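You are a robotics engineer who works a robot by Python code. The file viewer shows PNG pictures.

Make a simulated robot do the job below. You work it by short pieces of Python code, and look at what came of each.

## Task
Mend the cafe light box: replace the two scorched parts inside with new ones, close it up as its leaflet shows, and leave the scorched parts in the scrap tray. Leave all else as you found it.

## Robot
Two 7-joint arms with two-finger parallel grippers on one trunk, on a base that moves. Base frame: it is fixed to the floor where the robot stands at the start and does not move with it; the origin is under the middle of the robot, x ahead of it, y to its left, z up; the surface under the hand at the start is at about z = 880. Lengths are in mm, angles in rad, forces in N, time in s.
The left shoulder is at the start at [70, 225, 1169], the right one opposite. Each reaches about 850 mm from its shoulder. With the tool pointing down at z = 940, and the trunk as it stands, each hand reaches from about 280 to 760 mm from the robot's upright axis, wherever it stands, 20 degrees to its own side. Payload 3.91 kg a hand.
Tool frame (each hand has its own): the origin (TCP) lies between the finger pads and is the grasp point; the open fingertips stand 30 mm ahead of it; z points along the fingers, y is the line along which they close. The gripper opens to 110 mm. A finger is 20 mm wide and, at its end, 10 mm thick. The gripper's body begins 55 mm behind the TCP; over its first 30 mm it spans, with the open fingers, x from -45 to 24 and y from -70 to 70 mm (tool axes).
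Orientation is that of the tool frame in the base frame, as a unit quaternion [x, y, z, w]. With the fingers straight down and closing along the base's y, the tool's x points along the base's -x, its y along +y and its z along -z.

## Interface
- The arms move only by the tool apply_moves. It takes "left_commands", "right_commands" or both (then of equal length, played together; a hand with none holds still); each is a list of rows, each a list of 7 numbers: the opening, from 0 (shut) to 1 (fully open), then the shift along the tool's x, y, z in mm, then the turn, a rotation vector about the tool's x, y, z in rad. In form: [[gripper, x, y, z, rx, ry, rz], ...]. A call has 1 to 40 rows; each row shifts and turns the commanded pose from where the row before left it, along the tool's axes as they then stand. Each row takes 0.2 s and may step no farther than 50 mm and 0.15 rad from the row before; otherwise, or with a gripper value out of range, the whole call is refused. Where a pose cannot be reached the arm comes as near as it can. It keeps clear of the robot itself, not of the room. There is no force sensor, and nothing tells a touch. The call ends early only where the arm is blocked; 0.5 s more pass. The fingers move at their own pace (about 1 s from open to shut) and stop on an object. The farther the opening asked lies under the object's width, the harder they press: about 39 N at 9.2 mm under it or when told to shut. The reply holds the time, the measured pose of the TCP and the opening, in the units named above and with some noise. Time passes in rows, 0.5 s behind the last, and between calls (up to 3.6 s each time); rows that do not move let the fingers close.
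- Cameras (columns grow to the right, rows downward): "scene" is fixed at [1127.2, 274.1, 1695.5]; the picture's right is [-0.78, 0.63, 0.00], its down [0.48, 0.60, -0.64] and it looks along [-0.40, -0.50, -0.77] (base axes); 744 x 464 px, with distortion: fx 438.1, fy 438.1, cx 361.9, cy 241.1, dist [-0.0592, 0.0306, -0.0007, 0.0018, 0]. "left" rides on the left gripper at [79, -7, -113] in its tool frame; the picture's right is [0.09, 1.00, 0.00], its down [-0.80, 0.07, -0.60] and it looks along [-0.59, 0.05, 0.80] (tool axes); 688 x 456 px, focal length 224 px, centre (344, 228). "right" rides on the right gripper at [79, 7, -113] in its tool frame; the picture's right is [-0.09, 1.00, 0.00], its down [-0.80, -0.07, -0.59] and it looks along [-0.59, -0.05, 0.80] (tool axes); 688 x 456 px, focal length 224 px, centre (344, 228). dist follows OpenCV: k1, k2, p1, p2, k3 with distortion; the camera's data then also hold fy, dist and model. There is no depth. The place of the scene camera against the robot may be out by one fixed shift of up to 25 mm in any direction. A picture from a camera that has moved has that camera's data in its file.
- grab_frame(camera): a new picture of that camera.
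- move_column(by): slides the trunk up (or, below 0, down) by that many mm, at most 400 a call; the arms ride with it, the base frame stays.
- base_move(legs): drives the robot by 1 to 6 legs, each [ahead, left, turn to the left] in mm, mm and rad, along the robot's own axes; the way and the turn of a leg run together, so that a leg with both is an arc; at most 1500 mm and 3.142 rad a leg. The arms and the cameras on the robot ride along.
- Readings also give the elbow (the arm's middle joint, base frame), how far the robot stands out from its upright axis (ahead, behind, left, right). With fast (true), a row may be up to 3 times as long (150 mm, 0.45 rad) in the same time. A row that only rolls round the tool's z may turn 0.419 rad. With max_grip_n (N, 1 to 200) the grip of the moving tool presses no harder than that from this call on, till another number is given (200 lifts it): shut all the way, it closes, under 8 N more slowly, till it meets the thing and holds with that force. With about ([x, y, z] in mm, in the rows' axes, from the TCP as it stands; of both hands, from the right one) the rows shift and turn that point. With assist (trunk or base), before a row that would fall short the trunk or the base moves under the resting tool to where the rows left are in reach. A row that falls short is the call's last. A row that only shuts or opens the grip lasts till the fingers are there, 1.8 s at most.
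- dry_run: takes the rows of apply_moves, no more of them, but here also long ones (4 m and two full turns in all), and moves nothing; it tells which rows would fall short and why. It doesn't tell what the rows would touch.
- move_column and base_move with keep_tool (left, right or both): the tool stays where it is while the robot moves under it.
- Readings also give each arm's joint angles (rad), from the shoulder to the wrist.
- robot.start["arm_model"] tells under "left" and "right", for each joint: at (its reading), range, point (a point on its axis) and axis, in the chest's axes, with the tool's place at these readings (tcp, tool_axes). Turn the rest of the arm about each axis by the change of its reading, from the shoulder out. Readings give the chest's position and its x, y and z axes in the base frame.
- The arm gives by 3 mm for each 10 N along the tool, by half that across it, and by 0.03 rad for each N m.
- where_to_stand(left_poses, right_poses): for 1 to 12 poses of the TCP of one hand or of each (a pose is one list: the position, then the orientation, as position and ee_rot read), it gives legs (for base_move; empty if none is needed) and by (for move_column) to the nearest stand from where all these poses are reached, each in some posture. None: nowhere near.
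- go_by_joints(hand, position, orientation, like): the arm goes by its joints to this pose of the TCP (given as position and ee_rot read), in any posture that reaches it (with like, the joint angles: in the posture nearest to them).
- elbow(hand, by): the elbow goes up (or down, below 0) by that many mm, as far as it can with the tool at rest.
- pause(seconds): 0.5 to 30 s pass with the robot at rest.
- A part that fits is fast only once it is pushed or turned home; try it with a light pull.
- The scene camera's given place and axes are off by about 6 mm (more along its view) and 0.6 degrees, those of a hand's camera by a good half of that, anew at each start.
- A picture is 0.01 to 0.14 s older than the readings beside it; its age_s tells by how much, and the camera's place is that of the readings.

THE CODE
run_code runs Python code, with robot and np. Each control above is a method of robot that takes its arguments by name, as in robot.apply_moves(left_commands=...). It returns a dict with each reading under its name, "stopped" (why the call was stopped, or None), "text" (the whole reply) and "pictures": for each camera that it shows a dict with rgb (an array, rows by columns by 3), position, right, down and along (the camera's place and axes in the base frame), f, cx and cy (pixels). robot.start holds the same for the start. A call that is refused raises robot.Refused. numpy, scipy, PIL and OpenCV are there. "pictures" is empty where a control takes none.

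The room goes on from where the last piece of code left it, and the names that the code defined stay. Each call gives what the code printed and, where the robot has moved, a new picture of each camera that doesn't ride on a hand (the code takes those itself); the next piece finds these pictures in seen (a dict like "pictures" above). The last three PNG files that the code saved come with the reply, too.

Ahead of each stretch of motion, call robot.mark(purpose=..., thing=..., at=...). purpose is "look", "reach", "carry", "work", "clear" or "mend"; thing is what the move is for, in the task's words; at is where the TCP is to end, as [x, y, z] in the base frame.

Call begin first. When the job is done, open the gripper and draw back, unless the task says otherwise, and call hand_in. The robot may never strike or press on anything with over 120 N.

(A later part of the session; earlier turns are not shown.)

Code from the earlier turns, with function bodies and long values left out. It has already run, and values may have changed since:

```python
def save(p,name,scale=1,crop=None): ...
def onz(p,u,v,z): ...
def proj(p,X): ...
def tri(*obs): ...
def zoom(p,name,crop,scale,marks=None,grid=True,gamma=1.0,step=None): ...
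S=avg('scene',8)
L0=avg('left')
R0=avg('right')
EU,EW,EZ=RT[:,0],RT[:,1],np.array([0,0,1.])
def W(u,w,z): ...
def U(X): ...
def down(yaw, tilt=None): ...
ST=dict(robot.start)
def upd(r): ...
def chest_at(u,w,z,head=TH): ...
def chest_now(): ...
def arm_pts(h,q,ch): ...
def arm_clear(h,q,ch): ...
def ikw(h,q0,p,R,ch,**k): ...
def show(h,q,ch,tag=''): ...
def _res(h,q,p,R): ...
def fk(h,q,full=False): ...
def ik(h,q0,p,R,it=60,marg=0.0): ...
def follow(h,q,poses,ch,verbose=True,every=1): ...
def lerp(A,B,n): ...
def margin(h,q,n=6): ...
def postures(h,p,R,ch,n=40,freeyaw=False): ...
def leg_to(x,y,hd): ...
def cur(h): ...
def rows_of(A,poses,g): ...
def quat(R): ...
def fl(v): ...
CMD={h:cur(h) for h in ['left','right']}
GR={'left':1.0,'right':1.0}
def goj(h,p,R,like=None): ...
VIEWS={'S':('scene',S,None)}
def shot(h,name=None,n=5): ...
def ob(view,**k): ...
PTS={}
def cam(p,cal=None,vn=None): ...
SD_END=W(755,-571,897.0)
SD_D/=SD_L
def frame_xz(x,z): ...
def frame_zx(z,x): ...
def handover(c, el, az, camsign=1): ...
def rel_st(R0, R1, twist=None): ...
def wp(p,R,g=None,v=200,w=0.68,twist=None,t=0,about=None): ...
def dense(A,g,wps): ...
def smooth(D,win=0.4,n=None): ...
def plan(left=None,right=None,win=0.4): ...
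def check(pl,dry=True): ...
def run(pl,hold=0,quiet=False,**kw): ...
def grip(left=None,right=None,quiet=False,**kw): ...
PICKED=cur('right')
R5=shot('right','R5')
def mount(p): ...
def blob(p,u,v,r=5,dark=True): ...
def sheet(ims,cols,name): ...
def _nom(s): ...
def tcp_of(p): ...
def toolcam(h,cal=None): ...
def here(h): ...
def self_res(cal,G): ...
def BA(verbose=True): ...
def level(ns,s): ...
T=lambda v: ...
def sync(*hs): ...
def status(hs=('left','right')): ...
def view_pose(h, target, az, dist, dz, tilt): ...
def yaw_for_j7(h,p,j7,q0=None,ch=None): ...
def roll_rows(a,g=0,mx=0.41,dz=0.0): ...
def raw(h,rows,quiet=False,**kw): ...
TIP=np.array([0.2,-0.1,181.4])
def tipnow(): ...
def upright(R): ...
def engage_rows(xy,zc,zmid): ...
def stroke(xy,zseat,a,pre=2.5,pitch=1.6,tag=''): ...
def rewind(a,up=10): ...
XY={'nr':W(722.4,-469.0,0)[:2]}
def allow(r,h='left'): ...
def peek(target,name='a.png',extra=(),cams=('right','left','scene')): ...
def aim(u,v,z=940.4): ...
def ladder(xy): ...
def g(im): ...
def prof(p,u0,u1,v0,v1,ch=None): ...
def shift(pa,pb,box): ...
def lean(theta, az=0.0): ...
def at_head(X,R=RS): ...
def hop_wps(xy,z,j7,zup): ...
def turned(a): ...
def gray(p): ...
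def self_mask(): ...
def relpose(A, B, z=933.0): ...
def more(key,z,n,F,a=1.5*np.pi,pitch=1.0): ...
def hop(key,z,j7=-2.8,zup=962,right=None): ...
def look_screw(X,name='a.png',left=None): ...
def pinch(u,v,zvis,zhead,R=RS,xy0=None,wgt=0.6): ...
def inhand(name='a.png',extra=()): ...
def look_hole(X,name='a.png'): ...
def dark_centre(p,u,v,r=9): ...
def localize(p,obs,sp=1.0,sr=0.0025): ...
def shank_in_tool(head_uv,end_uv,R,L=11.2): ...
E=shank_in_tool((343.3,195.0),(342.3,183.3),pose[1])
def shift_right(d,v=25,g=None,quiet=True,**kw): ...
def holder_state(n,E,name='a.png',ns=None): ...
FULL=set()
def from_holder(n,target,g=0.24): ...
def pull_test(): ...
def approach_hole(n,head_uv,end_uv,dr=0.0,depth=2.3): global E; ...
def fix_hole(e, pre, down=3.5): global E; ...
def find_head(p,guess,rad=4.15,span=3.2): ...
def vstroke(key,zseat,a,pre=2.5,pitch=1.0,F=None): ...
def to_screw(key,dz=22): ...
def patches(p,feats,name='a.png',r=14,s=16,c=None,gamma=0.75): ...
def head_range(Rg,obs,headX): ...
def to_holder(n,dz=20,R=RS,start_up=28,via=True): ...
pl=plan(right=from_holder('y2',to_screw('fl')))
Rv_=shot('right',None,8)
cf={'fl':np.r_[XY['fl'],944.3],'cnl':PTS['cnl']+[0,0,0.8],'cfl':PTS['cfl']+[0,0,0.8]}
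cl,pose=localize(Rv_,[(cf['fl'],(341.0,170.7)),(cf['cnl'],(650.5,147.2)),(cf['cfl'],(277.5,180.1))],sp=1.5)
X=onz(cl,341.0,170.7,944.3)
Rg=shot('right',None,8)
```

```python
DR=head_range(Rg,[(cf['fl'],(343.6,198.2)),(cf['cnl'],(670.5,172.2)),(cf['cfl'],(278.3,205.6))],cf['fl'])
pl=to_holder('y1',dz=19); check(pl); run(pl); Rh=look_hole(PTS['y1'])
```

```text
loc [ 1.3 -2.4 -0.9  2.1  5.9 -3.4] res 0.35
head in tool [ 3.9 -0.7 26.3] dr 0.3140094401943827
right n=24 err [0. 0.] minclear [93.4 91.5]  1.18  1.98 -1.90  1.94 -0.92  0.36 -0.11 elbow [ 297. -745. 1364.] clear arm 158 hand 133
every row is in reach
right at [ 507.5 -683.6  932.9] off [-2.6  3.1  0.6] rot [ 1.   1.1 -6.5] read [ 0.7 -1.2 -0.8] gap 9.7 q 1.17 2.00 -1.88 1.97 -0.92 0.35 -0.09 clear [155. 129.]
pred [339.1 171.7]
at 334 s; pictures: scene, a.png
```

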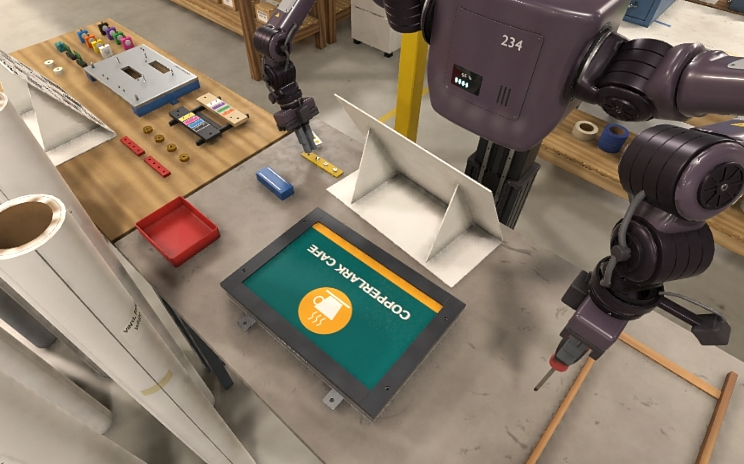

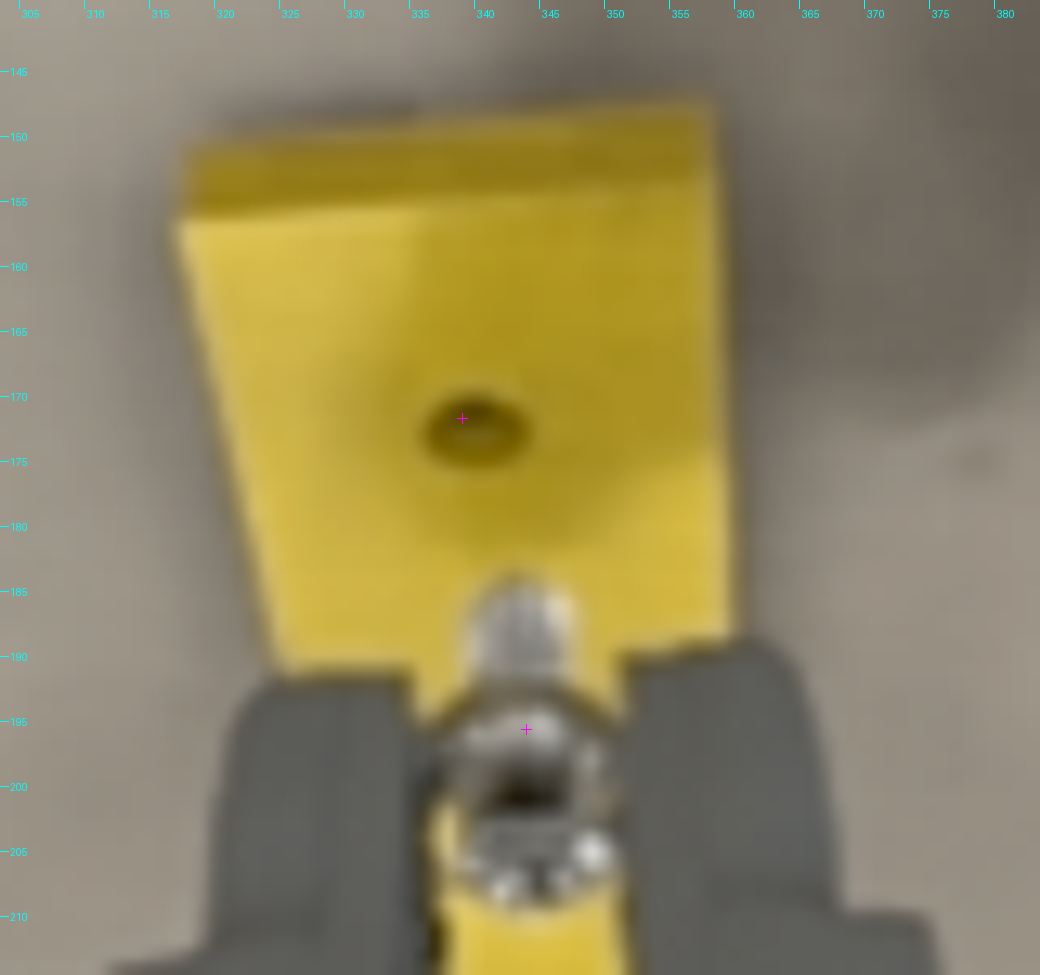

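```python
approach_hole('y1',(343.5,198.2),(343.3,186.2),dr=0.6,depth=2.3)
inhand();
```

```text
[array([340.3, 172.7])]
loc [-0.7 -0.6 -0.1  0.6 -0.7 -0.2] res 0.025
head [ 4.2 -0.5 26.1] end [ 8.6 -0.3 36.1] lean of the screw [-0.2  0.3  0.3]
end - hole [-1.6  4.4  9.2]
right at [ 509.2 -688.5  922.1] off [-2.4  2.6  1.4] rot [ 1.2  0.8 -6.2] read [ 0.6 -0.  -3.2] gap 9.7 q 1.17 1.96 -1.91 1.93 -0.89 0.35 -0.09 clear [160. 133.]
at 336 s; pictures: scene, a.png
```

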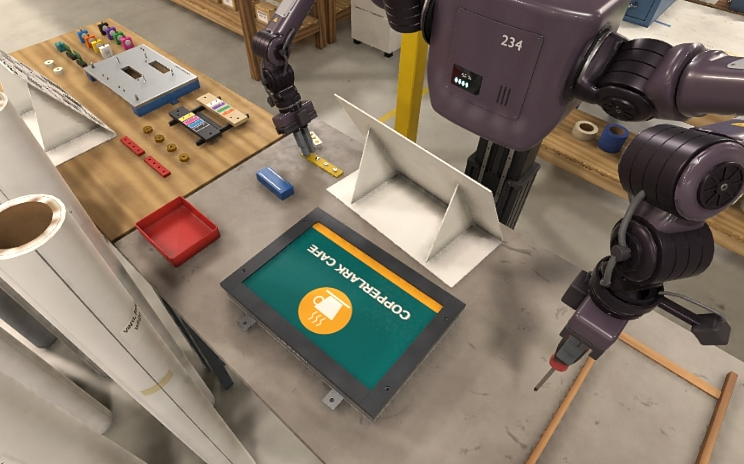

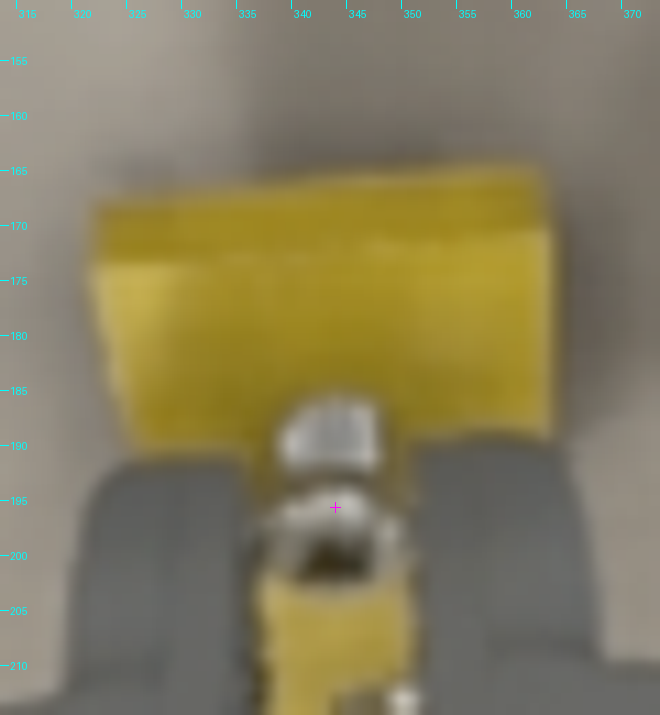

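```python
shift_right(W(-0.4,0,-1.8),v=8); inhand('b.png')
def hand_back(pl_,Rl):
    # right grasp pose for a screwdriver held by the left at (pl_,Rl)
    Rr=np.array([Rl[:,2],-Rl[:,0],np.cross(Rl[:,2],-Rl[:,0])]).T
    return pl_+Rl@np.array([0.2,0,31.5])-19*Rr[:,2],Rr
sync('left')
for c,az in [((760,-330,1150),0.1),((780,-340,1150),0.2)]:
    _,Hl=handover(W(*c),np.radians(60),az,-1); Hr=hand_back(*Hl); preR=(Hr[0]-75*Hr[1][:,2],Hr[1])
    p,R=CMD['right']
    wr=[wp(p+[0,0,0.7],R,g=0.24,t=0.7),wp(p+[0,0,22],R,v=70),wp(*at_head(W(640,-660,1000)),g=0.6,v=200),wp(*preR,v=200)]
    pl=plan(right=wr,left=[wp(*Hl,v=140,w=0.4)]); check(pl)
    print(np.round([np.linalg.norm(a[0]-b[0]) for a,b in zip(pl['left'][0],pl['right'][0])]))
```

```text
left n=21 err [0. 0.] minclear [167.7 108.7]  2.05  0.27 -2.03  1.83 -0.60  0.28  0.24 elbow [ 658.   46. 1454.] clear arm 168 hand 141
right n=21 err [0. 0.] minclear [143.1  89.4]  1.36  1.28 -1.39  1.79 -1.01  0.87  0.66 elbow [ 496. -748. 1307.] clear arm 143 hand 150
every row is in reach
[867. 850. 828. 806. 783. 759. 729. 692. 652. 611. 571. 525. 471. 416.
 361. 306. 252. 198. 146. 111.  99.]
left n=20 err [0. 0.] minclear [179.  117.4]  2.04  0.23 -2.03  1.77 -0.61  0.26  0.32 elbow [ 662.   33. 1453.] clear arm 182 hand 154
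right n=20 err [0. 0.] minclear [128.1  99.3]  1.40  1.09 -1.37  1.52 -1.28  0.93  0.38 elbow [ 547. -723. 1303.] clear arm 128 hand 181
every row is in reach
[867. 849. 825. 802. 777. 750. 715. 673. 630. 587. 540. 485. 428. 371.
 313. 257. 201. 148. 111.  99.]
at 337 s; pictures: scene, b.png
```

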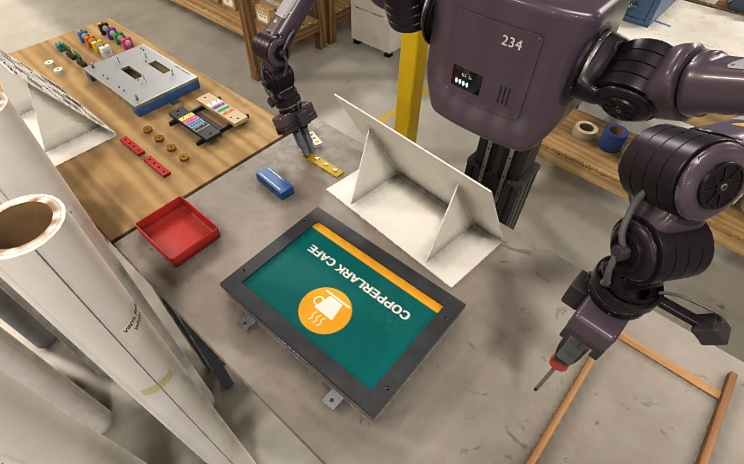

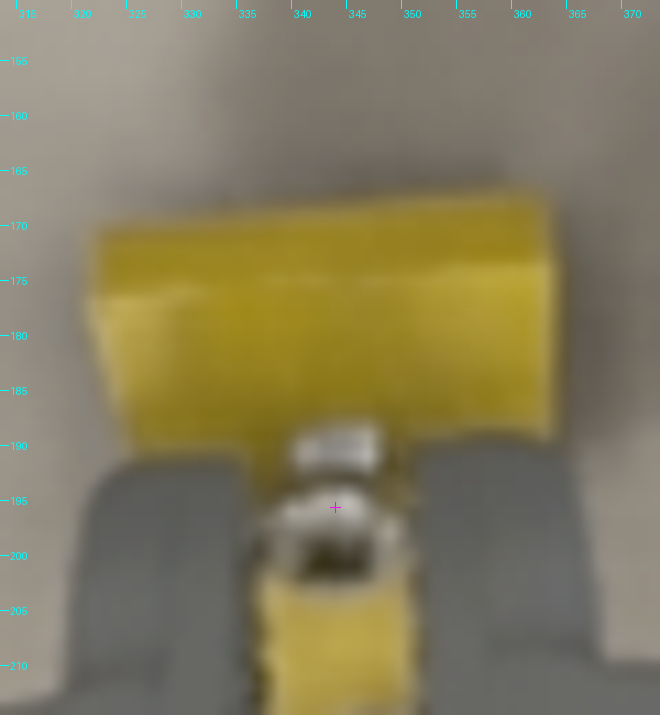

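```python
_,Hl=handover(W(765,-335,1150),np.radians(60),0.12,-1); Hr=hand_back(*Hl); preR=(Hr[0]-70*Hr[1][:,2],Hr[1])
p,R=CMD['right']
wr=[wp(p+[0,0,0.7],R,g=0.24,t=0.7),wp(p+[0,0,22],R,v=70),wp(*at_head(W(600,-670,975)),v=200),wp(*preR,g=0.6,v=190)]
pl=plan(right=wr,left=[wp(*Hl,v=150,w=0.4),wp(*Hl,t=0.6)]); check(pl)
robot.mark(purpose='reach',thing='screwdriver (handover)',at=fl(Hr[0]))
run(pl); FULL.add('y1')
Rx=shot('right',None,6); Sx=shot('scene',None,8); pL,RL=here('left')
sheet([zoom(Rx,None,(270,20,420,270),3.4,proj(cam(Rx),[pL+RL@np.array([0,0,z]) for z in (0,31.5,80,130)])),zoom(Sx,None,(295,135,355,185),14)],2,'a.png')
```

```text
left n=24 err [0.1 0. ] minclear [171.6 111.1]  2.05  0.25 -2.03  1.81 -0.60  0.28  0.26 elbow [ 660.   41. 1454.] clear arm 172 hand 145
right n=24 err [0. 0.] minclear [139.7  77.4]  1.38  1.24 -1.42  1.74 -1.03  0.88  0.62 elbow [ 507. -744. 1308.] clear arm 141 hand 157
every row is in reach
left at [ 767.8 -346.1 1127.2] off [1.2 2.3 0.6] rot [-0.9 -1.3 -0. ] read [1.5 0.2 1.2] gap 28.8 q 2.01 0.29 -1.99 1.82 -0.64 0.26 0.22 clear [176. 149.]
right at [ 777.6 -439.7 1145.4] off [-0.4  0.8  1.6] rot [ 3.1 -1.  -4.1] read [ 1.6 -2.3 -1.8] gap 65.5 q 1.36 1.24 -1.41 1.76 -1.01 0.87 0.62 clear [145. 159.]
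at 343 s; pictures: scene, a.png
```

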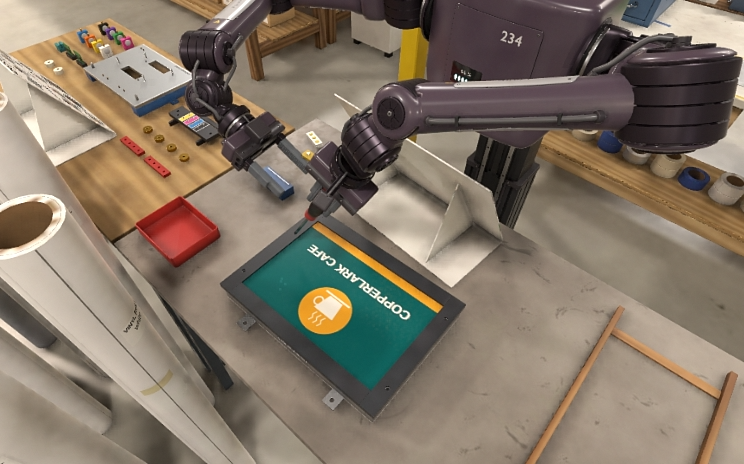

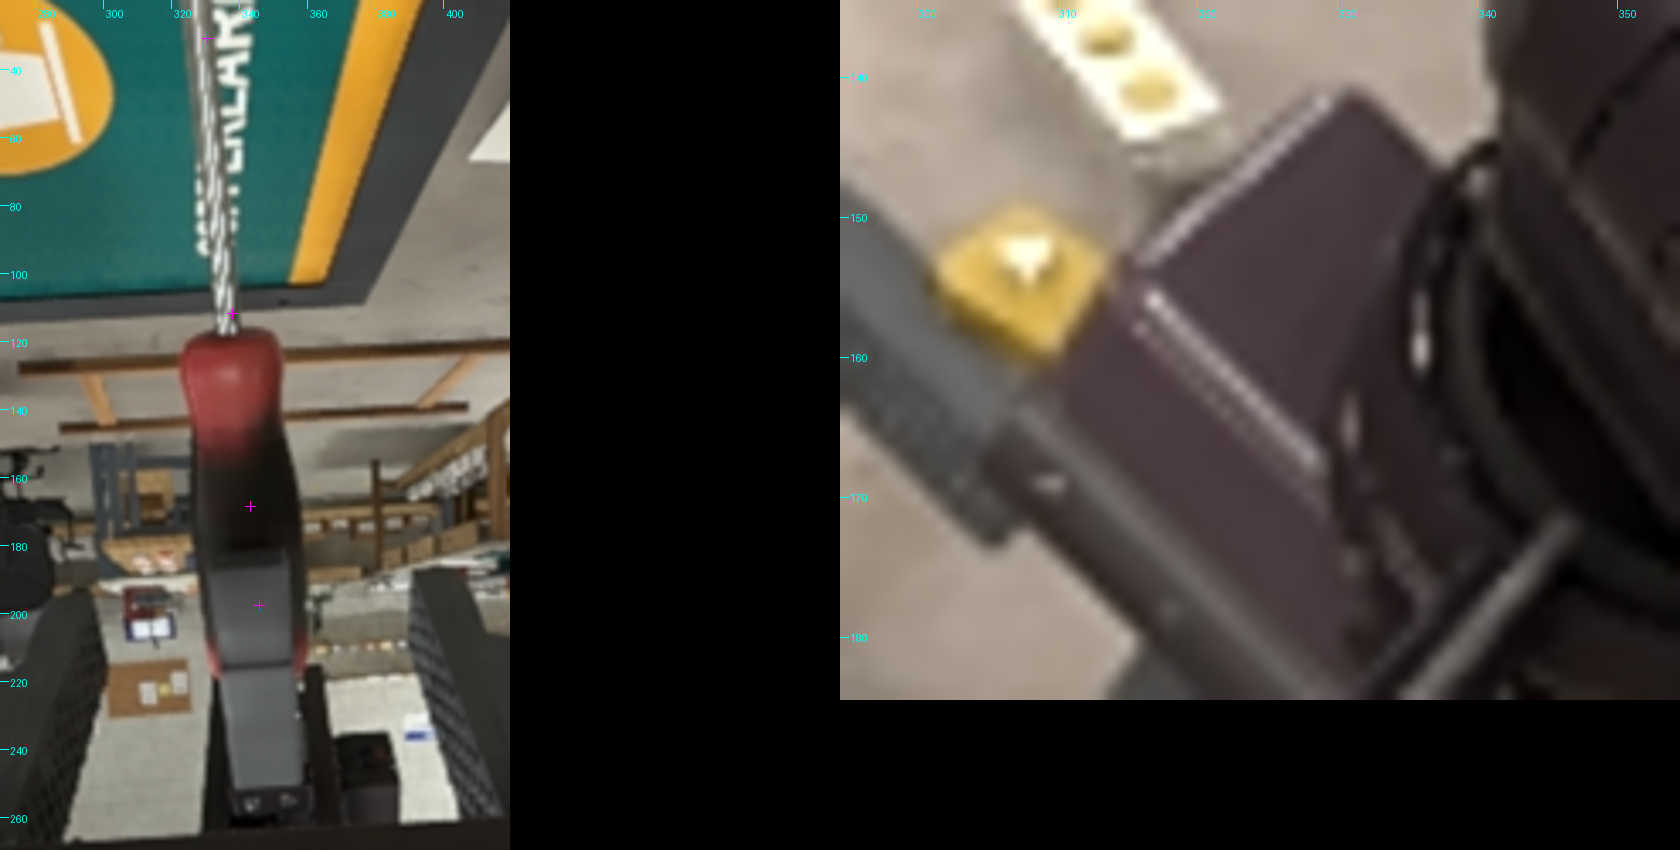

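```python
sync(); Hr=hand_back(*CMD['left']); Hr=(Hr[0]+Hr[1]@np.array([0,-0.6,0]),Hr[1])
run(plan(right=[wp(Hr[0]-25*Hr[1][:,2],Hr[1],v=100),wp(*Hr,v=70)]),quiet=True); grip(right=0)
pr,Rr=here('right'); pL,RL=here('left')
SDIN=(Rr.T@(pL+RL@np.array([0,0,-23])-pr),Rr.T@(pL+RL@TIP-pr)); print('screwdriver in right',SDIN)
def lay_pose():
    d=SDIN[1]-SDIN[0]; d/=np.linalg.norm(d); Rin=frame_xz(d,np.array([0,0,1.]))
    R=frame_xz(SD_D,-EZ)@Rin.T; return SD_END+W(0.8,0,0)-R@SDIN[0],R
LAY=lay_pose(); print(U(LAY[0]),U(PICKED[0]))
FB={'left':W(807,-90,0),'right':W(811,-463,0)}
p,R=CMD['left']; pr,Rr=CMD['right']
pl=plan(left=[wp(p,R,g=0.5,t=0.7),wp(p-80*R[:,2],R,v=130),wp(FB['left']+[0,0,1060],down(np.pi),g=0.62,v=130,w=0.4)],
        right=[wp(pr,Rr,t=1.3),wp(LAY[0]+[0,0,70],LAY[1],v=170,w=0.6),wp(LAY[0]+[0,0,3],LAY[1],v=70)]); check(pl)
print([U(a+b@SDIN[1]).round() for a,b in pl['right'][0][::3]])
robot.mark(purpose='carry',thing='screwdriver',at=fl(LAY[0]))
run(pl)
```

```text
right at [ 772.  -378.7 1109. ] off [-0.4 -0.7 -0.5] rot [ 2.9 -2.9 -4.7] read [ 1.2 -1.4 -2.1] gap 32.4 q 1.24 1.16 -1.39 1.83 -0.86 0.72 0.73 clear [131. 153.]
screwdriver in right (array([-54.8,   0.7,  19.7]), array([149.6,   0.8,  19.6]))
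[ 745.3 -625.7  914. ] [ 745.7 -624.5  912.7]
left n=22 err [0. 0.] minclear [172.6 146.1]  2.15  0.44 -2.40  1.82 -0.92  0.38 -0.28 elbow [ 637.   96. 1473.] clear arm 191 hand 186
right n=22 err [0. 0.] minclear [131.2 149.3]  1.26  1.25 -1.69  1.68 -1.14 -0.10  0.61 elbow [ 504. -746. 1295.] clear arm 139 hand 170
every row is in reach
[array([ 779., -436.,  970.]), array([ 779., -436.,  970.]), array([ 778., -439.,  970.]), array([ 762., -546.,  957.]), array([ 740., -663.,  953.]), array([ 718., -759.,  954.]), array([ 715., -771.,  919.]), array([ 715., -771.,  890.])]
left at [ 805.5  -89.4 1060.7] off [-1.5  0.6  0.7] rot [ 0.8  6.8 -0.7] read [ 1.  -0.6 -0.1] gap 68.0 q 2.05 0.52 -2.24 1.78 -1.08 0.32 -0.37 clear [195. 188.]
right at [ 744.  -625.3  916.9] off [-1.2  0.4 -0.1] rot [ 0.1  3.2 -2.7] read [-0.5 -1.3 -2.1] gap 32.4 q 1.30 1.24 -1.74 1.68 -1.12 -0.09 0.62 clear [140. 171.]
at 351 s; pictures: scene
```

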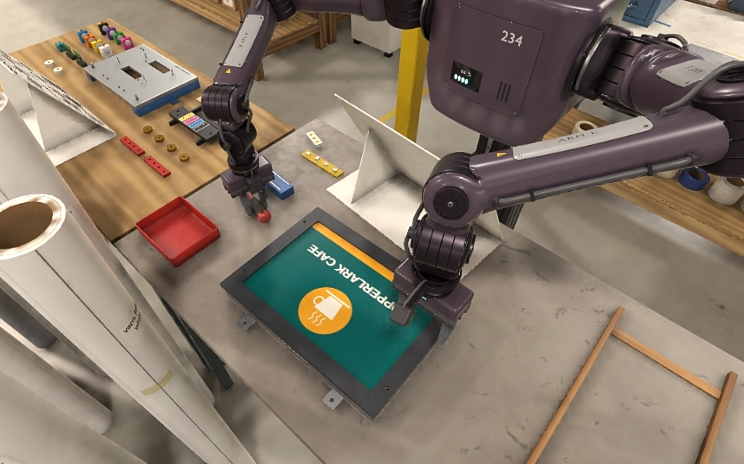

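```python
p,R=CMD['right']
pl=plan(right=[wp(p+[0,0,-3.0],R,v=12),wp(p+[0,0,-3.0],R,g=0.52,t=0.8),wp(p+[0,0,60],R,v=110),wp(FB['right']+[0,0,1030],down(0),g=0.62,v=130)],win=0.3); check(pl)
robot.mark(purpose='reach',thing='frame',at=fl(FB['right']+[0,0,963]))
run(pl)
L20=shot('left','L20',8); R20=shot('right','R20',8); save(L20,'a.png',2); save(R20,'b.png',2)
```

```text
right n=20 err [0. 0.] minclear [125.7 143.6]  1.54  0.81 -1.66  1.69 -1.47 -0.03  2.45 elbow [ 617. -671. 1325.] clear arm 127 hand 155
every row is in reach
right at [ 812.9 -463.  1030.2] off [1.9 0.  0.2] rot [0.8 1.6 0.4] read [-0.5 -0.5 -2.4] gap 68.4 q 1.79 0.76 -1.99 1.72 -1.28 0.12 2.51 clear [146. 157.]
at 356 s; pictures: scene, a.png, b.png
```

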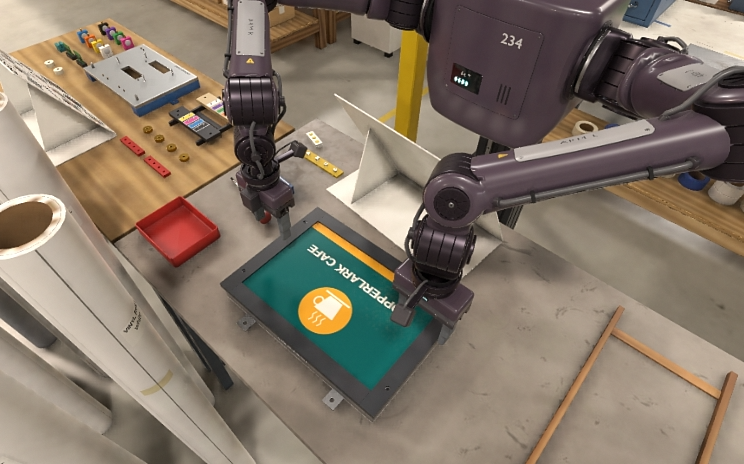

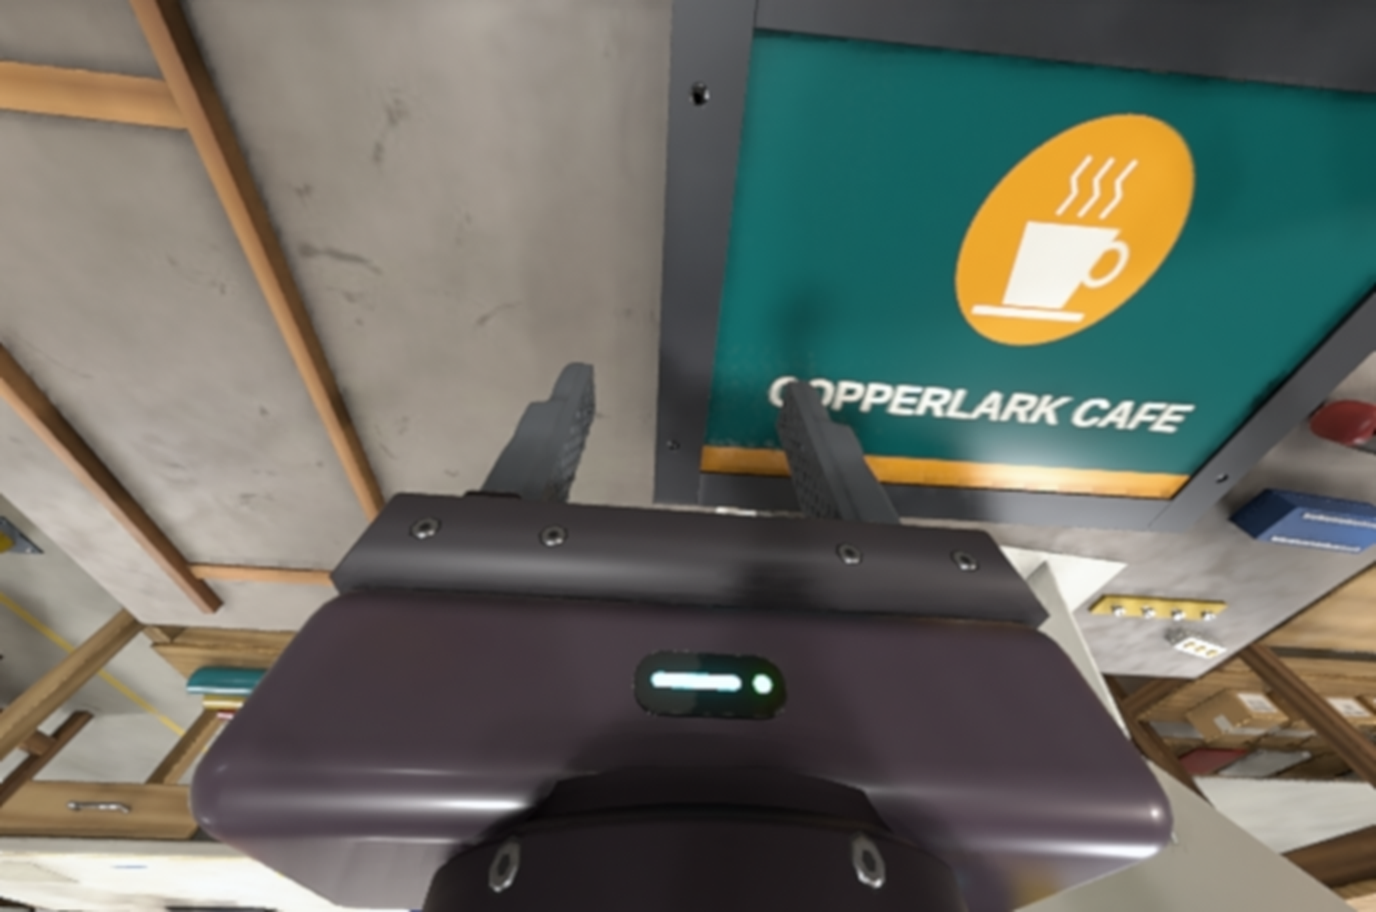

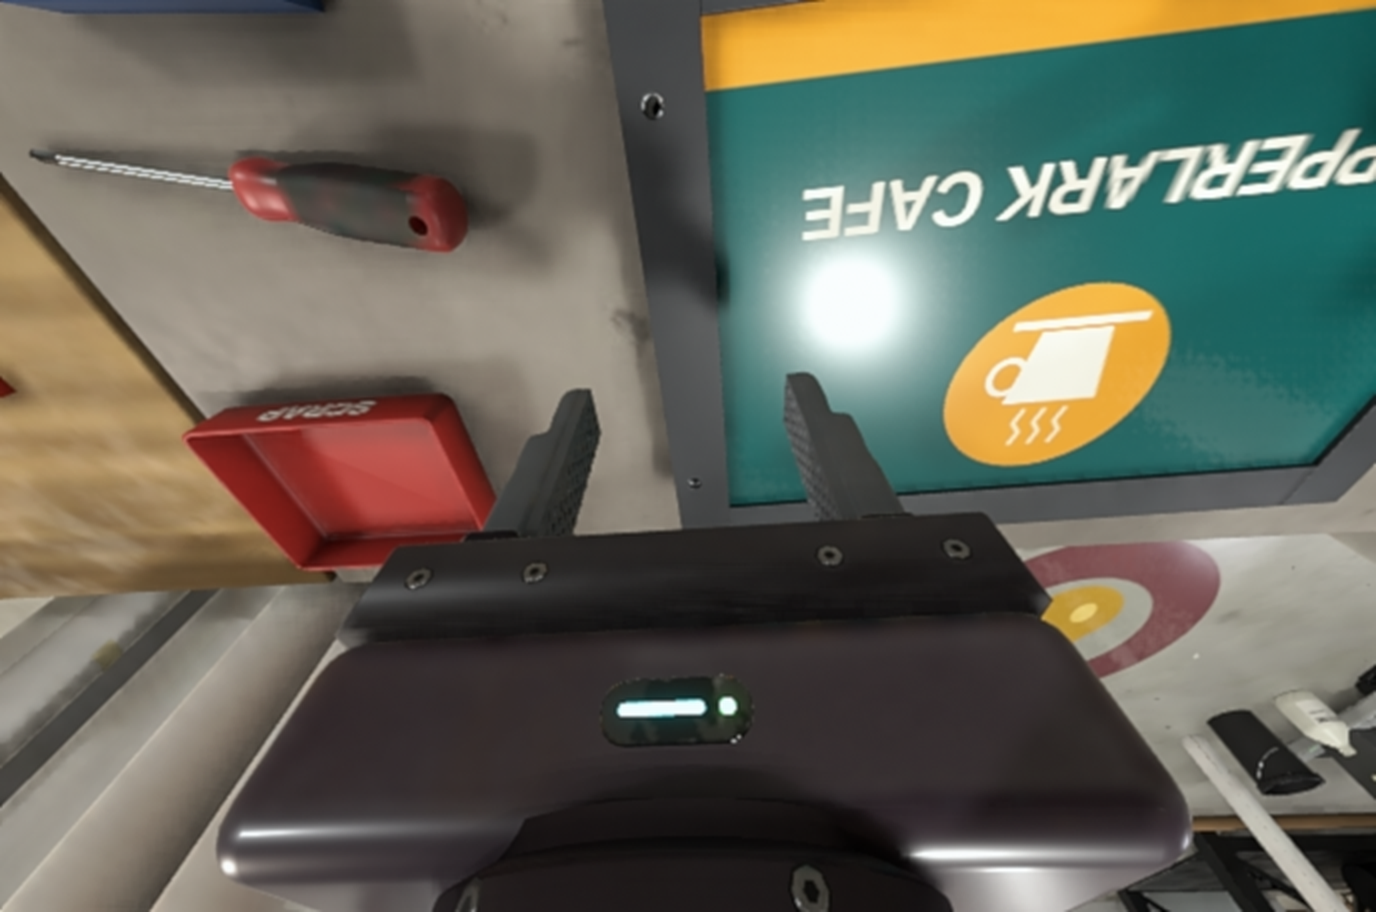

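```python
cl,pL=localize(L20,[(np.r_[XY['fl'],936.5],(349.5,47)),(np.r_[XY['nl'],936.5],(336.3,222)),(np.r_[XY['nr'],936.5],(610.5,238.7))],sp=1.5)
cr,pR=localize(R20,[(np.r_[XY['nr'],936.5],(326,52.5)),(np.r_[XY['fr'],936.5],(347,241.3))],sp=1.5)
for n,c,uvs in [('L out',cl,[(335,10),(327,248)]),('L in',cl,[(376.5,15),(350,236)]),('R out',cr,[(301.5,0),(340.5,262)]),('R in',cr,[(350.5,8),(364.5,253)]),('back in',cl,[(376.5,15),(687,45)]),('front in',cl,[(350,236),(586,248)])]:
    print(n,[U(onz(c,*uv,936.5)) for uv in uvs])
for z in (894,896,898): print(z,'rail R',[U(onz(cl,*uv,z)) for uv in [(65.5,0),(79,0),(181,258)]],'rail L',[U(onz(cl,*uv,z)) for uv in [(0,178),(103,305)]])
print('rail near end',U(tri((cl,103,305),(cam(L0),653,33.5),(cam(S),733,373))[0]),U(tri((cam(L0),480.5,51),(cam(S),621,307),(cam(R5),424,133.5))[0]))
print('leg',U(onz(cam(R0),515,38,0)))
Pg={'left':(W(806,-89.5,963.5),down(np.pi+0.012)),'right':(W(811,-464,963.5),down(0.012))}
ch=chest_now(); q={}
for h in Pg:
    q[h],mc,me=follow(h,ST[h+'_joint angles'],lerp(CMD[h],Pg[h],4)+[(Pg[h][0]+[0,0,35],Pg[h][1])],ch,False); show(h,q[h],ch,f'{h} {me} {mc}')
chC=chest_at(317,70,1318.5,0.175)
for h in Pg:
    A=(Pg[h][0]+W(0,315,35),Pg[h][1]); B=(Pg[h][0]+W(-43,477,-29),Pg[h][1]); qq,mc,me=follow(h,q[h],lerp(A,B,8),chC,False); show(h,qq,chC,f'{h} {me} {mc}')
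```

```text
loc [ 0.6  1.2 -4.  -0.8  1.  -0.1] res 0.275
loc [-0.1 -2.6 -1.1  2.   0.9 -1.4] res 0.125
L out [array([917.9, -71.4, 936.5]), array([670.3, -75.9, 936.5])]
L in [array([ 918. , -104. ,  936.5]), array([ 695.2, -106.5,  936.5])]
R out [array([ 693.8, -481.4,  936.5]), array([ 935.1, -477.8,  936.5])]
R in [array([ 700.1, -449.7,  936.5]), array([ 921.9, -446.4,  936.5])]
back in [array([ 918. , -104. ,  936.5]), array([ 922.9, -365.1,  936.5])]
front in [array([ 695.2, -106.5,  936.5]), array([ 702.8, -447.6,  936.5])]
894 rail R [array([908.4, 170.7, 894. ]), array([909.5, 158.7, 894. ]), array([586.3, 178.6, 894. ])] rail L [array([719.9, 369.6, 894. ]), array([429.1, 390.7, 894. ])]
896 rail R [array([908.3, 168.9, 896. ]), array([909.3, 157. , 896. ]), array([588.5, 176.8, 896. ])] rail L [array([721.1, 366.4, 896. ]), array([432.4, 387.3, 896. ])]
898 rail R [array([908.1, 167.2, 898. ]), array([909.2, 155.3, 898. ]), array([590.6, 174.9, 898. ])] rail L [array([722.3, 363.2, 898. ]), array([435.6, 384. , 898. ])]
rail near end [426.7 387.7 891.8] [425.5 169.  887. ]
leg [428.1 438.9   0. ]
left [0. 0.] [181.5 185.9]  1.91  0.49 -2.26  1.74 -1.01  0.21 -0.35 elbow [ 657.  111. 1407.] clear arm 185 hand 187
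right [0. 0.] [132.1 154.9]  1.74  0.75 -2.02  1.70 -1.22  0.08  2.49 elbow [ 624. -659. 1359.] clear arm 140 hand 155
left [0. 0.] [385.8 349.9]  1.96  0.91 -2.53  1.81 -0.89  0.08 -0.74 elbow [ 582.  521. 1376.] clear arm 428 hand 470
right [0. 0.] [106.7 113.2]  1.56  0.32 -1.96  1.63 -1.18 -0.03  2.86 elbow [ 684. -237. 1309.] clear arm 107 hand 154
at 356 s; pictures: none, as the robot has not moved
```

```python
CMD['left']=pL; CMD['right']=pR
print(U(pL[0]),U(here('left')[0]),U(pR[0]),U(here('right')[0]))
CMD['left']=((pL[0]+here('left')[0])/2,pL[1]); CMD['right']=((pR[0]+here('right')[0])/2,pR[1])
Pg={'left':(W(806,-89.3,961),down(np.pi+0.014)),'right':(W(811,-463.9,961),down(0.014))}
pl=plan(**{h:[wp(Pg[h][0]+[0,0,14],Pg[h][1],g=0.44,v=110),wp(*Pg[h],v=25)] for h in Pg}); check(pl); run(pl)
La=shot('left',None,6); Ra=shot('right',None,6)
sheet([zoom(La,None,(270,140,420,250),5.5,gamma=0.7),zoom(Ra,None,(270,140,420,250),5.5,gamma=0.7)],2,'a.png')
```

```text
[ 808.   -88.  1062.1] [ 806.6  -87.3 1058.1] [ 810.  -462.7 1029.4] [ 812.9 -463.  1030.2]
left n=9 err [0. 0.] minclear [181.2 186.3]  1.83  0.47 -2.29  1.69 -0.95  0.16 -0.37 elbow [ 666.  104. 1386.] clear arm 181 hand 195
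right n=9 err [0. 0.] minclear [131.5 155.3]  1.66  0.73 -2.05  1.65 -1.15  0.04  2.47 elbow [ 631. -653. 1342.] clear arm 132 hand 160
every row is in reach
left at [804.4 -88.6 960.5] off [-1.6  0.7 -0.5] rot [ 0.  -1.8  0.3] read [ 1.1 -1.8  1.5] gap 48.8 q 1.81 0.50 -2.22 1.69 -1.01 0.14 -0.39 clear [183. 195.]
right at [ 811.1 -465.3  963.3] off [ 0.1 -1.4  2.3] rot [ 0.9 -2.1 -3.2] read [ 0.2  1.2 -0.2] gap 48.1 q 1.67 0.74 -2.03 1.66 -1.18 0.04 2.47 clear [126. 161.]
at 359 s; pictures: scene, a.png
```

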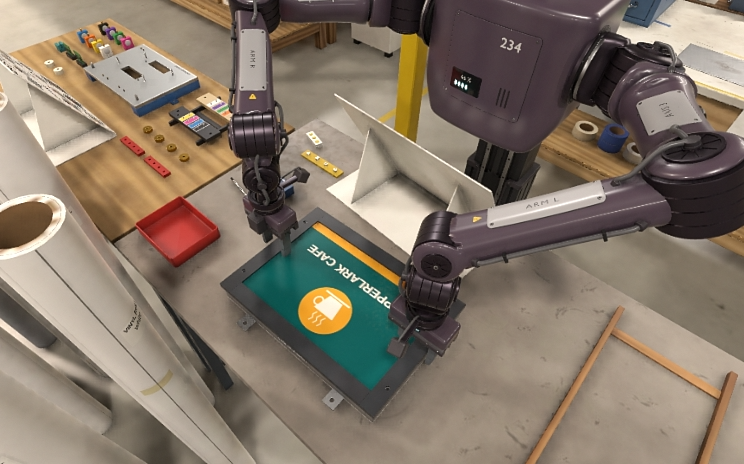

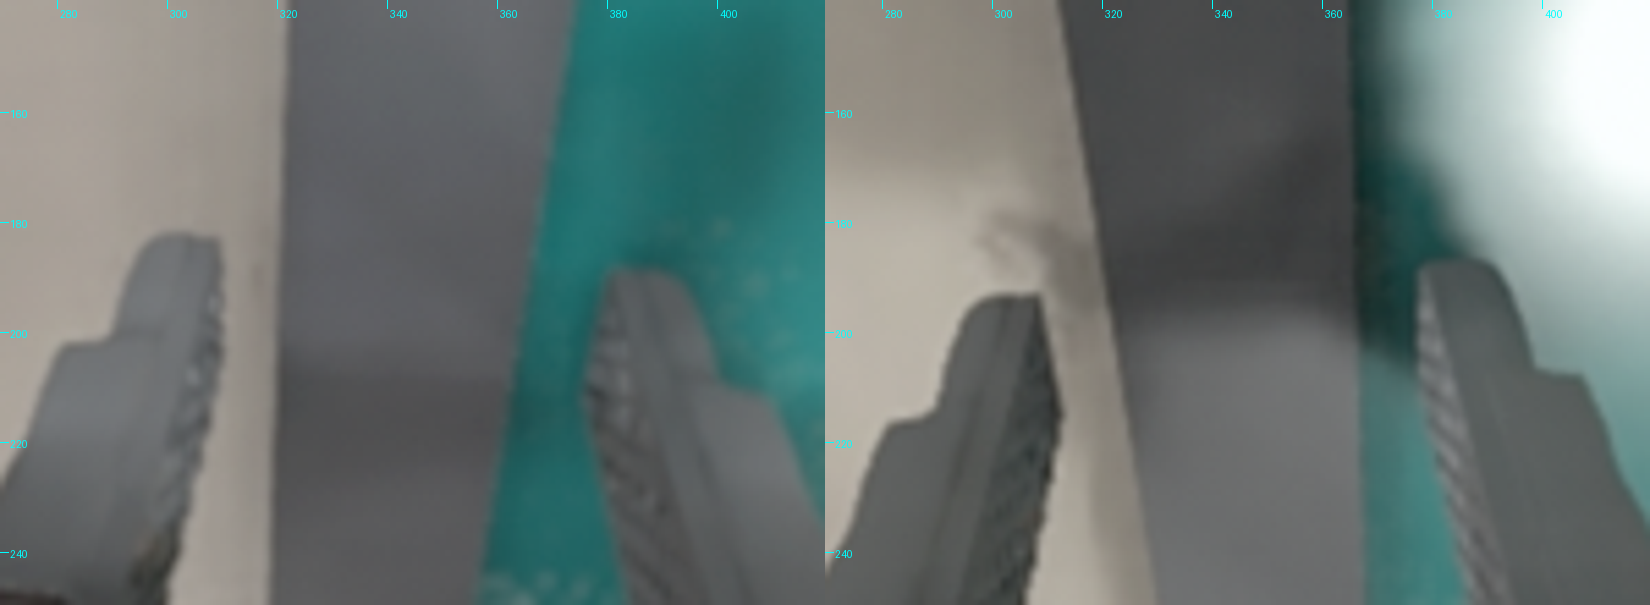

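```python
def both(dl=None,dr=None,v=40,gl=None,gr=None,**kw):
    d={}
    if dl is not None: d['left']=[wp(CMD['left'][0]+dl,CMD['left'][1],v=v,g=gl)]
    if dr is not None: d['right']=[wp(CMD['right'][0]+dr,CMD['right'][1],v=v,g=gr)]
    return run(plan(**d),**kw)
r=upd(robot.apply_moves(left_commands=[[0.38,0,-1.1,1.5,0,0,0],[0,0,0,0,0,0,0]],right_commands=[[0.38,0,0,0.8,0,0,0],[0,0,0,0,0,0,0]]))
CMD['left']=(CMD['left'][0]+CMD['left'][1]@np.array([0,-1.1,1.5]),CMD['left'][1]); CMD['right']=(CMD['right'][0]+CMD['right'][1]@np.array([0,0,0.8]),CMD['right'][1]); GR.update(left=0,right=0); status()
FRAME_GRIP={h:CMD[h] for h in CMD}; FRAME_Q={h:ST[h+'_joint angles'] for h in CMD}
LF0=shot('left','LF0',8); RF0=shot('right','RF0',8); SF0=shot('scene',None,8)
robot.mark(purpose='carry',thing='frame',at=fl(Pg['left'][0]+W(-43,477,-29)))
both(EZ*8,EZ*8,v=14)
La=shot('left',None,6); Ra=shot('right',None,6); Sa=shot('scene',None,6)
sheet([zoom(SF0,None,(210,195,480,430),3.2),zoom(Sa,None,(210,195,480,430),3.2)],2,'a.png')
sheet([zoom(x,None,(0,0,688,280),1.25,grid=False,gamma=0.8) for x in (LF0,La,RF0,Ra)],2,'b.png')
```

```text
left at [804.5 -87.8 959.8] off [-1.5  0.4  0.3] rot [-5.4 -4.8 -1. ] read [ 1.3 -0.9  2.3] gap 31.6 q 1.81 0.51 -2.22 1.69 -1.01 0.14 -0.40 clear [185. 197.]
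right at [ 811.7 -464.6  963. ] off [ 0.7 -0.7  2.8] rot [ 3.6 -1.2 -4.2] read [ 0.1 -0.4 -1.9] gap 31.6 q 1.67 0.74 -2.02 1.66 -1.17 0.04 2.47 clear [126. 162.]
left at [805.2 -89.1 966.8] off [-0.8 -0.9 -0.7] rot [-2.2 -2.3 -3.2] read [1.5 0.2 0.6] gap 31.6 q 1.82 0.51 -2.22 1.70 -1.02 0.15 -0.39 clear [184. 194.]
right at [ 810.7 -464.7  966.4] off [-0.3 -0.8 -1.8] rot [ 5.1 -0.7 -3.9] read [ 0.4 -0.7 -0.8] gap 31.6 q 1.68 0.75 -2.02 1.67 -1.19 0.04 2.47 clear [127. 160.]
at 361 s; pictures: scene, a.png, b.png
```

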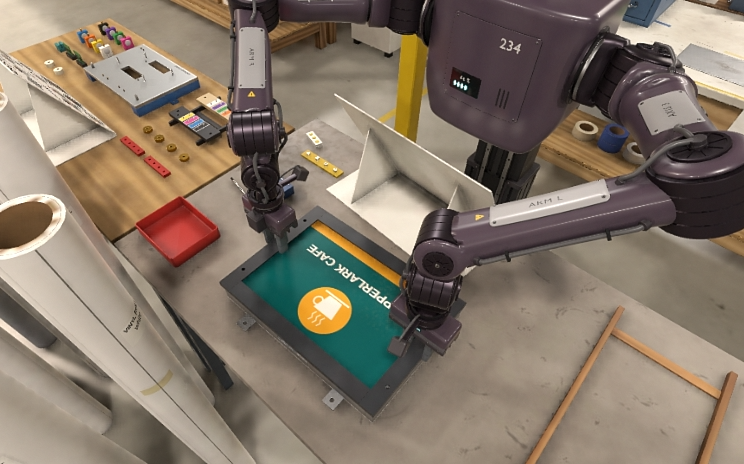

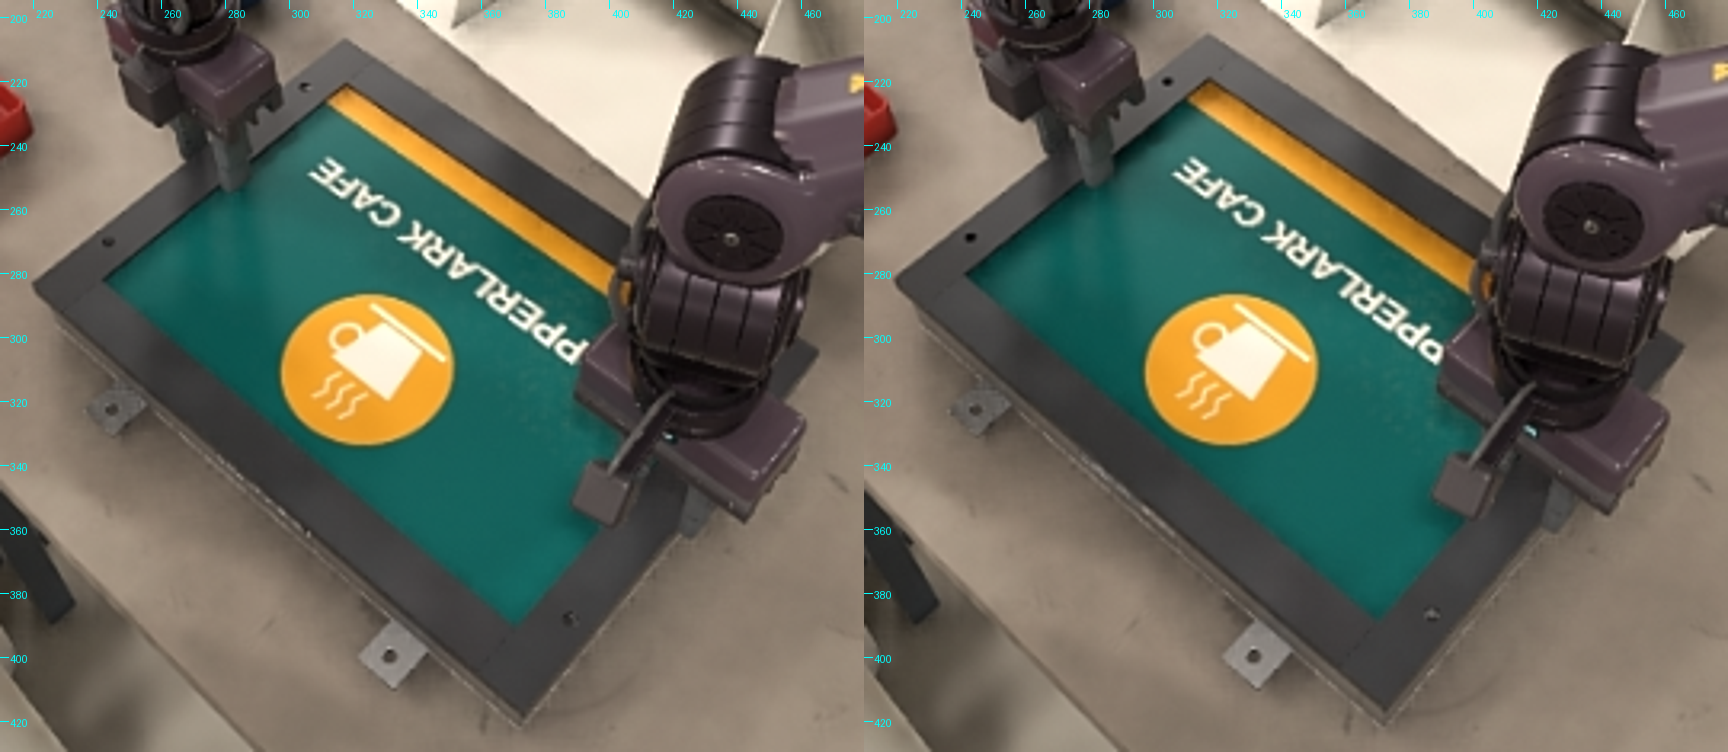

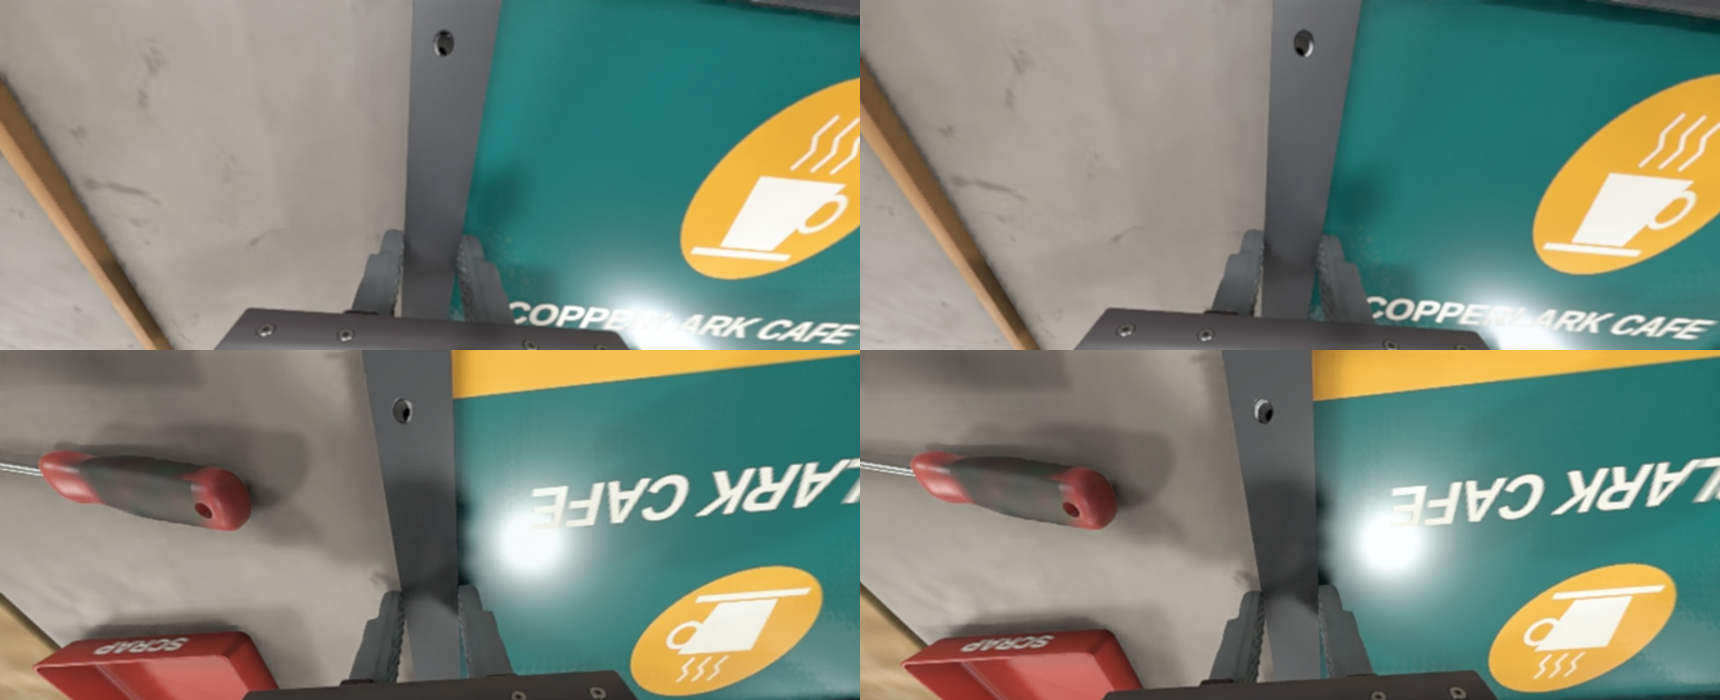

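```python
both(EZ*27,EZ*27,v=60,quiet=True)
def base_to(u,w,hd,**kw):
    c0=chest_now(); tg=W(u,w,0); lg=leg_to(tg[0],tg[1],hd); r=upd(robot.base_move(legs=[lg],**kw))
    c1=chest_now()
    if 'keep_tool' not in kw:
        for h in CMD: CMD[h]=(c1[0]+c1[1]@c0[1].T@(CMD[h][0]-c0[0]),c1[1]@c0[1].T@CMD[h][1])
    print('base at',U(np.r_[ST['robot x, y, heading'][:2],0]),ST['robot x, y, heading'][2]); status(); return r
base_to(317,85,0.175)
La=shot('left',None,6); Ra=shot('right',None,6)
sheet([zoom(x,None,(0,0,688,330),1.25,grid=False,gamma=0.8) for x in (La,Ra)],2,'b.png')
```

```text
base at [315.   87.3   0. ] 0.175
left at [804.3 241.1 994.6] off [-0.5 -3.8 -1.4] rot [ 2.3 -3.6 -0.9] read [ 1.  -1.1 -0.1] gap 31.6 q 1.88 0.53 -2.19 1.74 -1.08 0.18 -0.38 clear [388. 351.]
right at [ 810.2 -133.7  993.3] off [ 0.8 -2.9 -3.8] rot [ 3.5  0.2 -1.7] read [ 0.5 -1.9 -0.2] gap 31.6 q 1.74 0.76 -2.01 1.70 -1.23 0.08 2.49 clear [136. 126.]
at 366 s; pictures: scene, b.png
```

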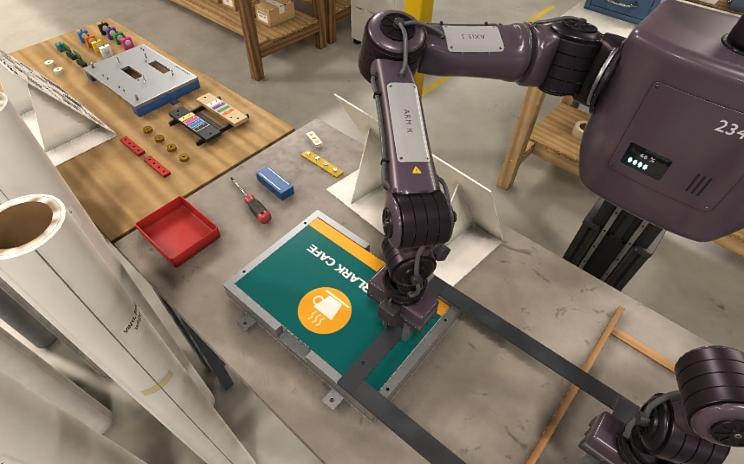

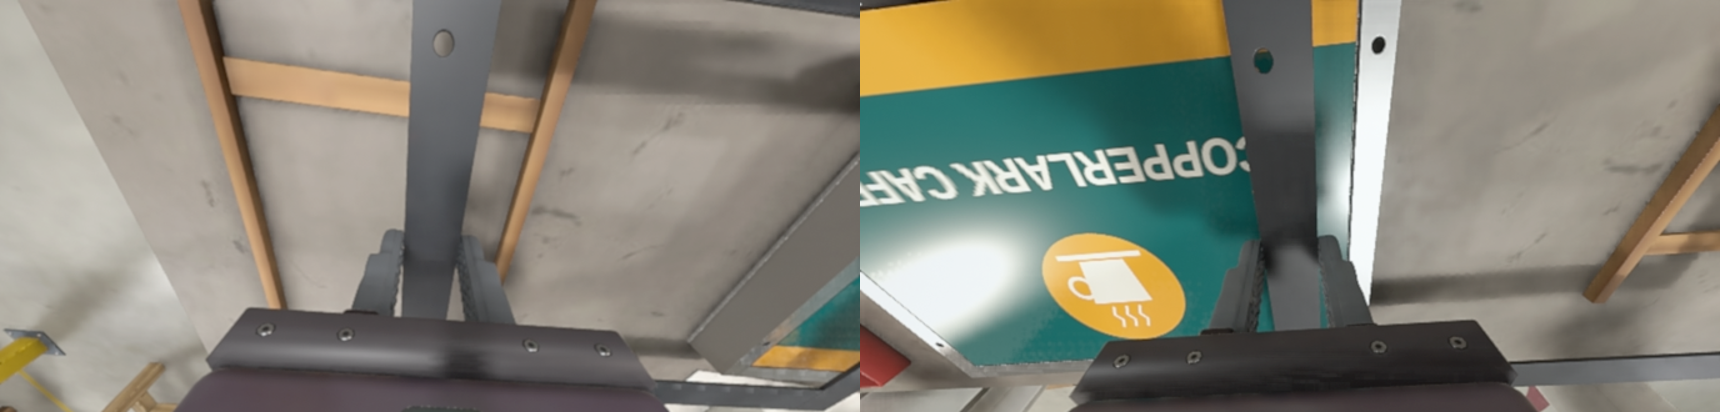

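```python
VIEWS['L21']=La; VIEWS['R21']=Ra; S21=shot('scene','S21',10)
sheet([zoom(Ra,None,(560,170,688,260),6.5),zoom(La,None,(150,20,278,110),6.5)],2,'a.png')
zoom(S21,'b.png',(215,200,475,425),6)
zoom(La,'c.png',(400,40,688,330),5)
```

```text
at 366 s; pictures: a.png, b.png, c.png
```

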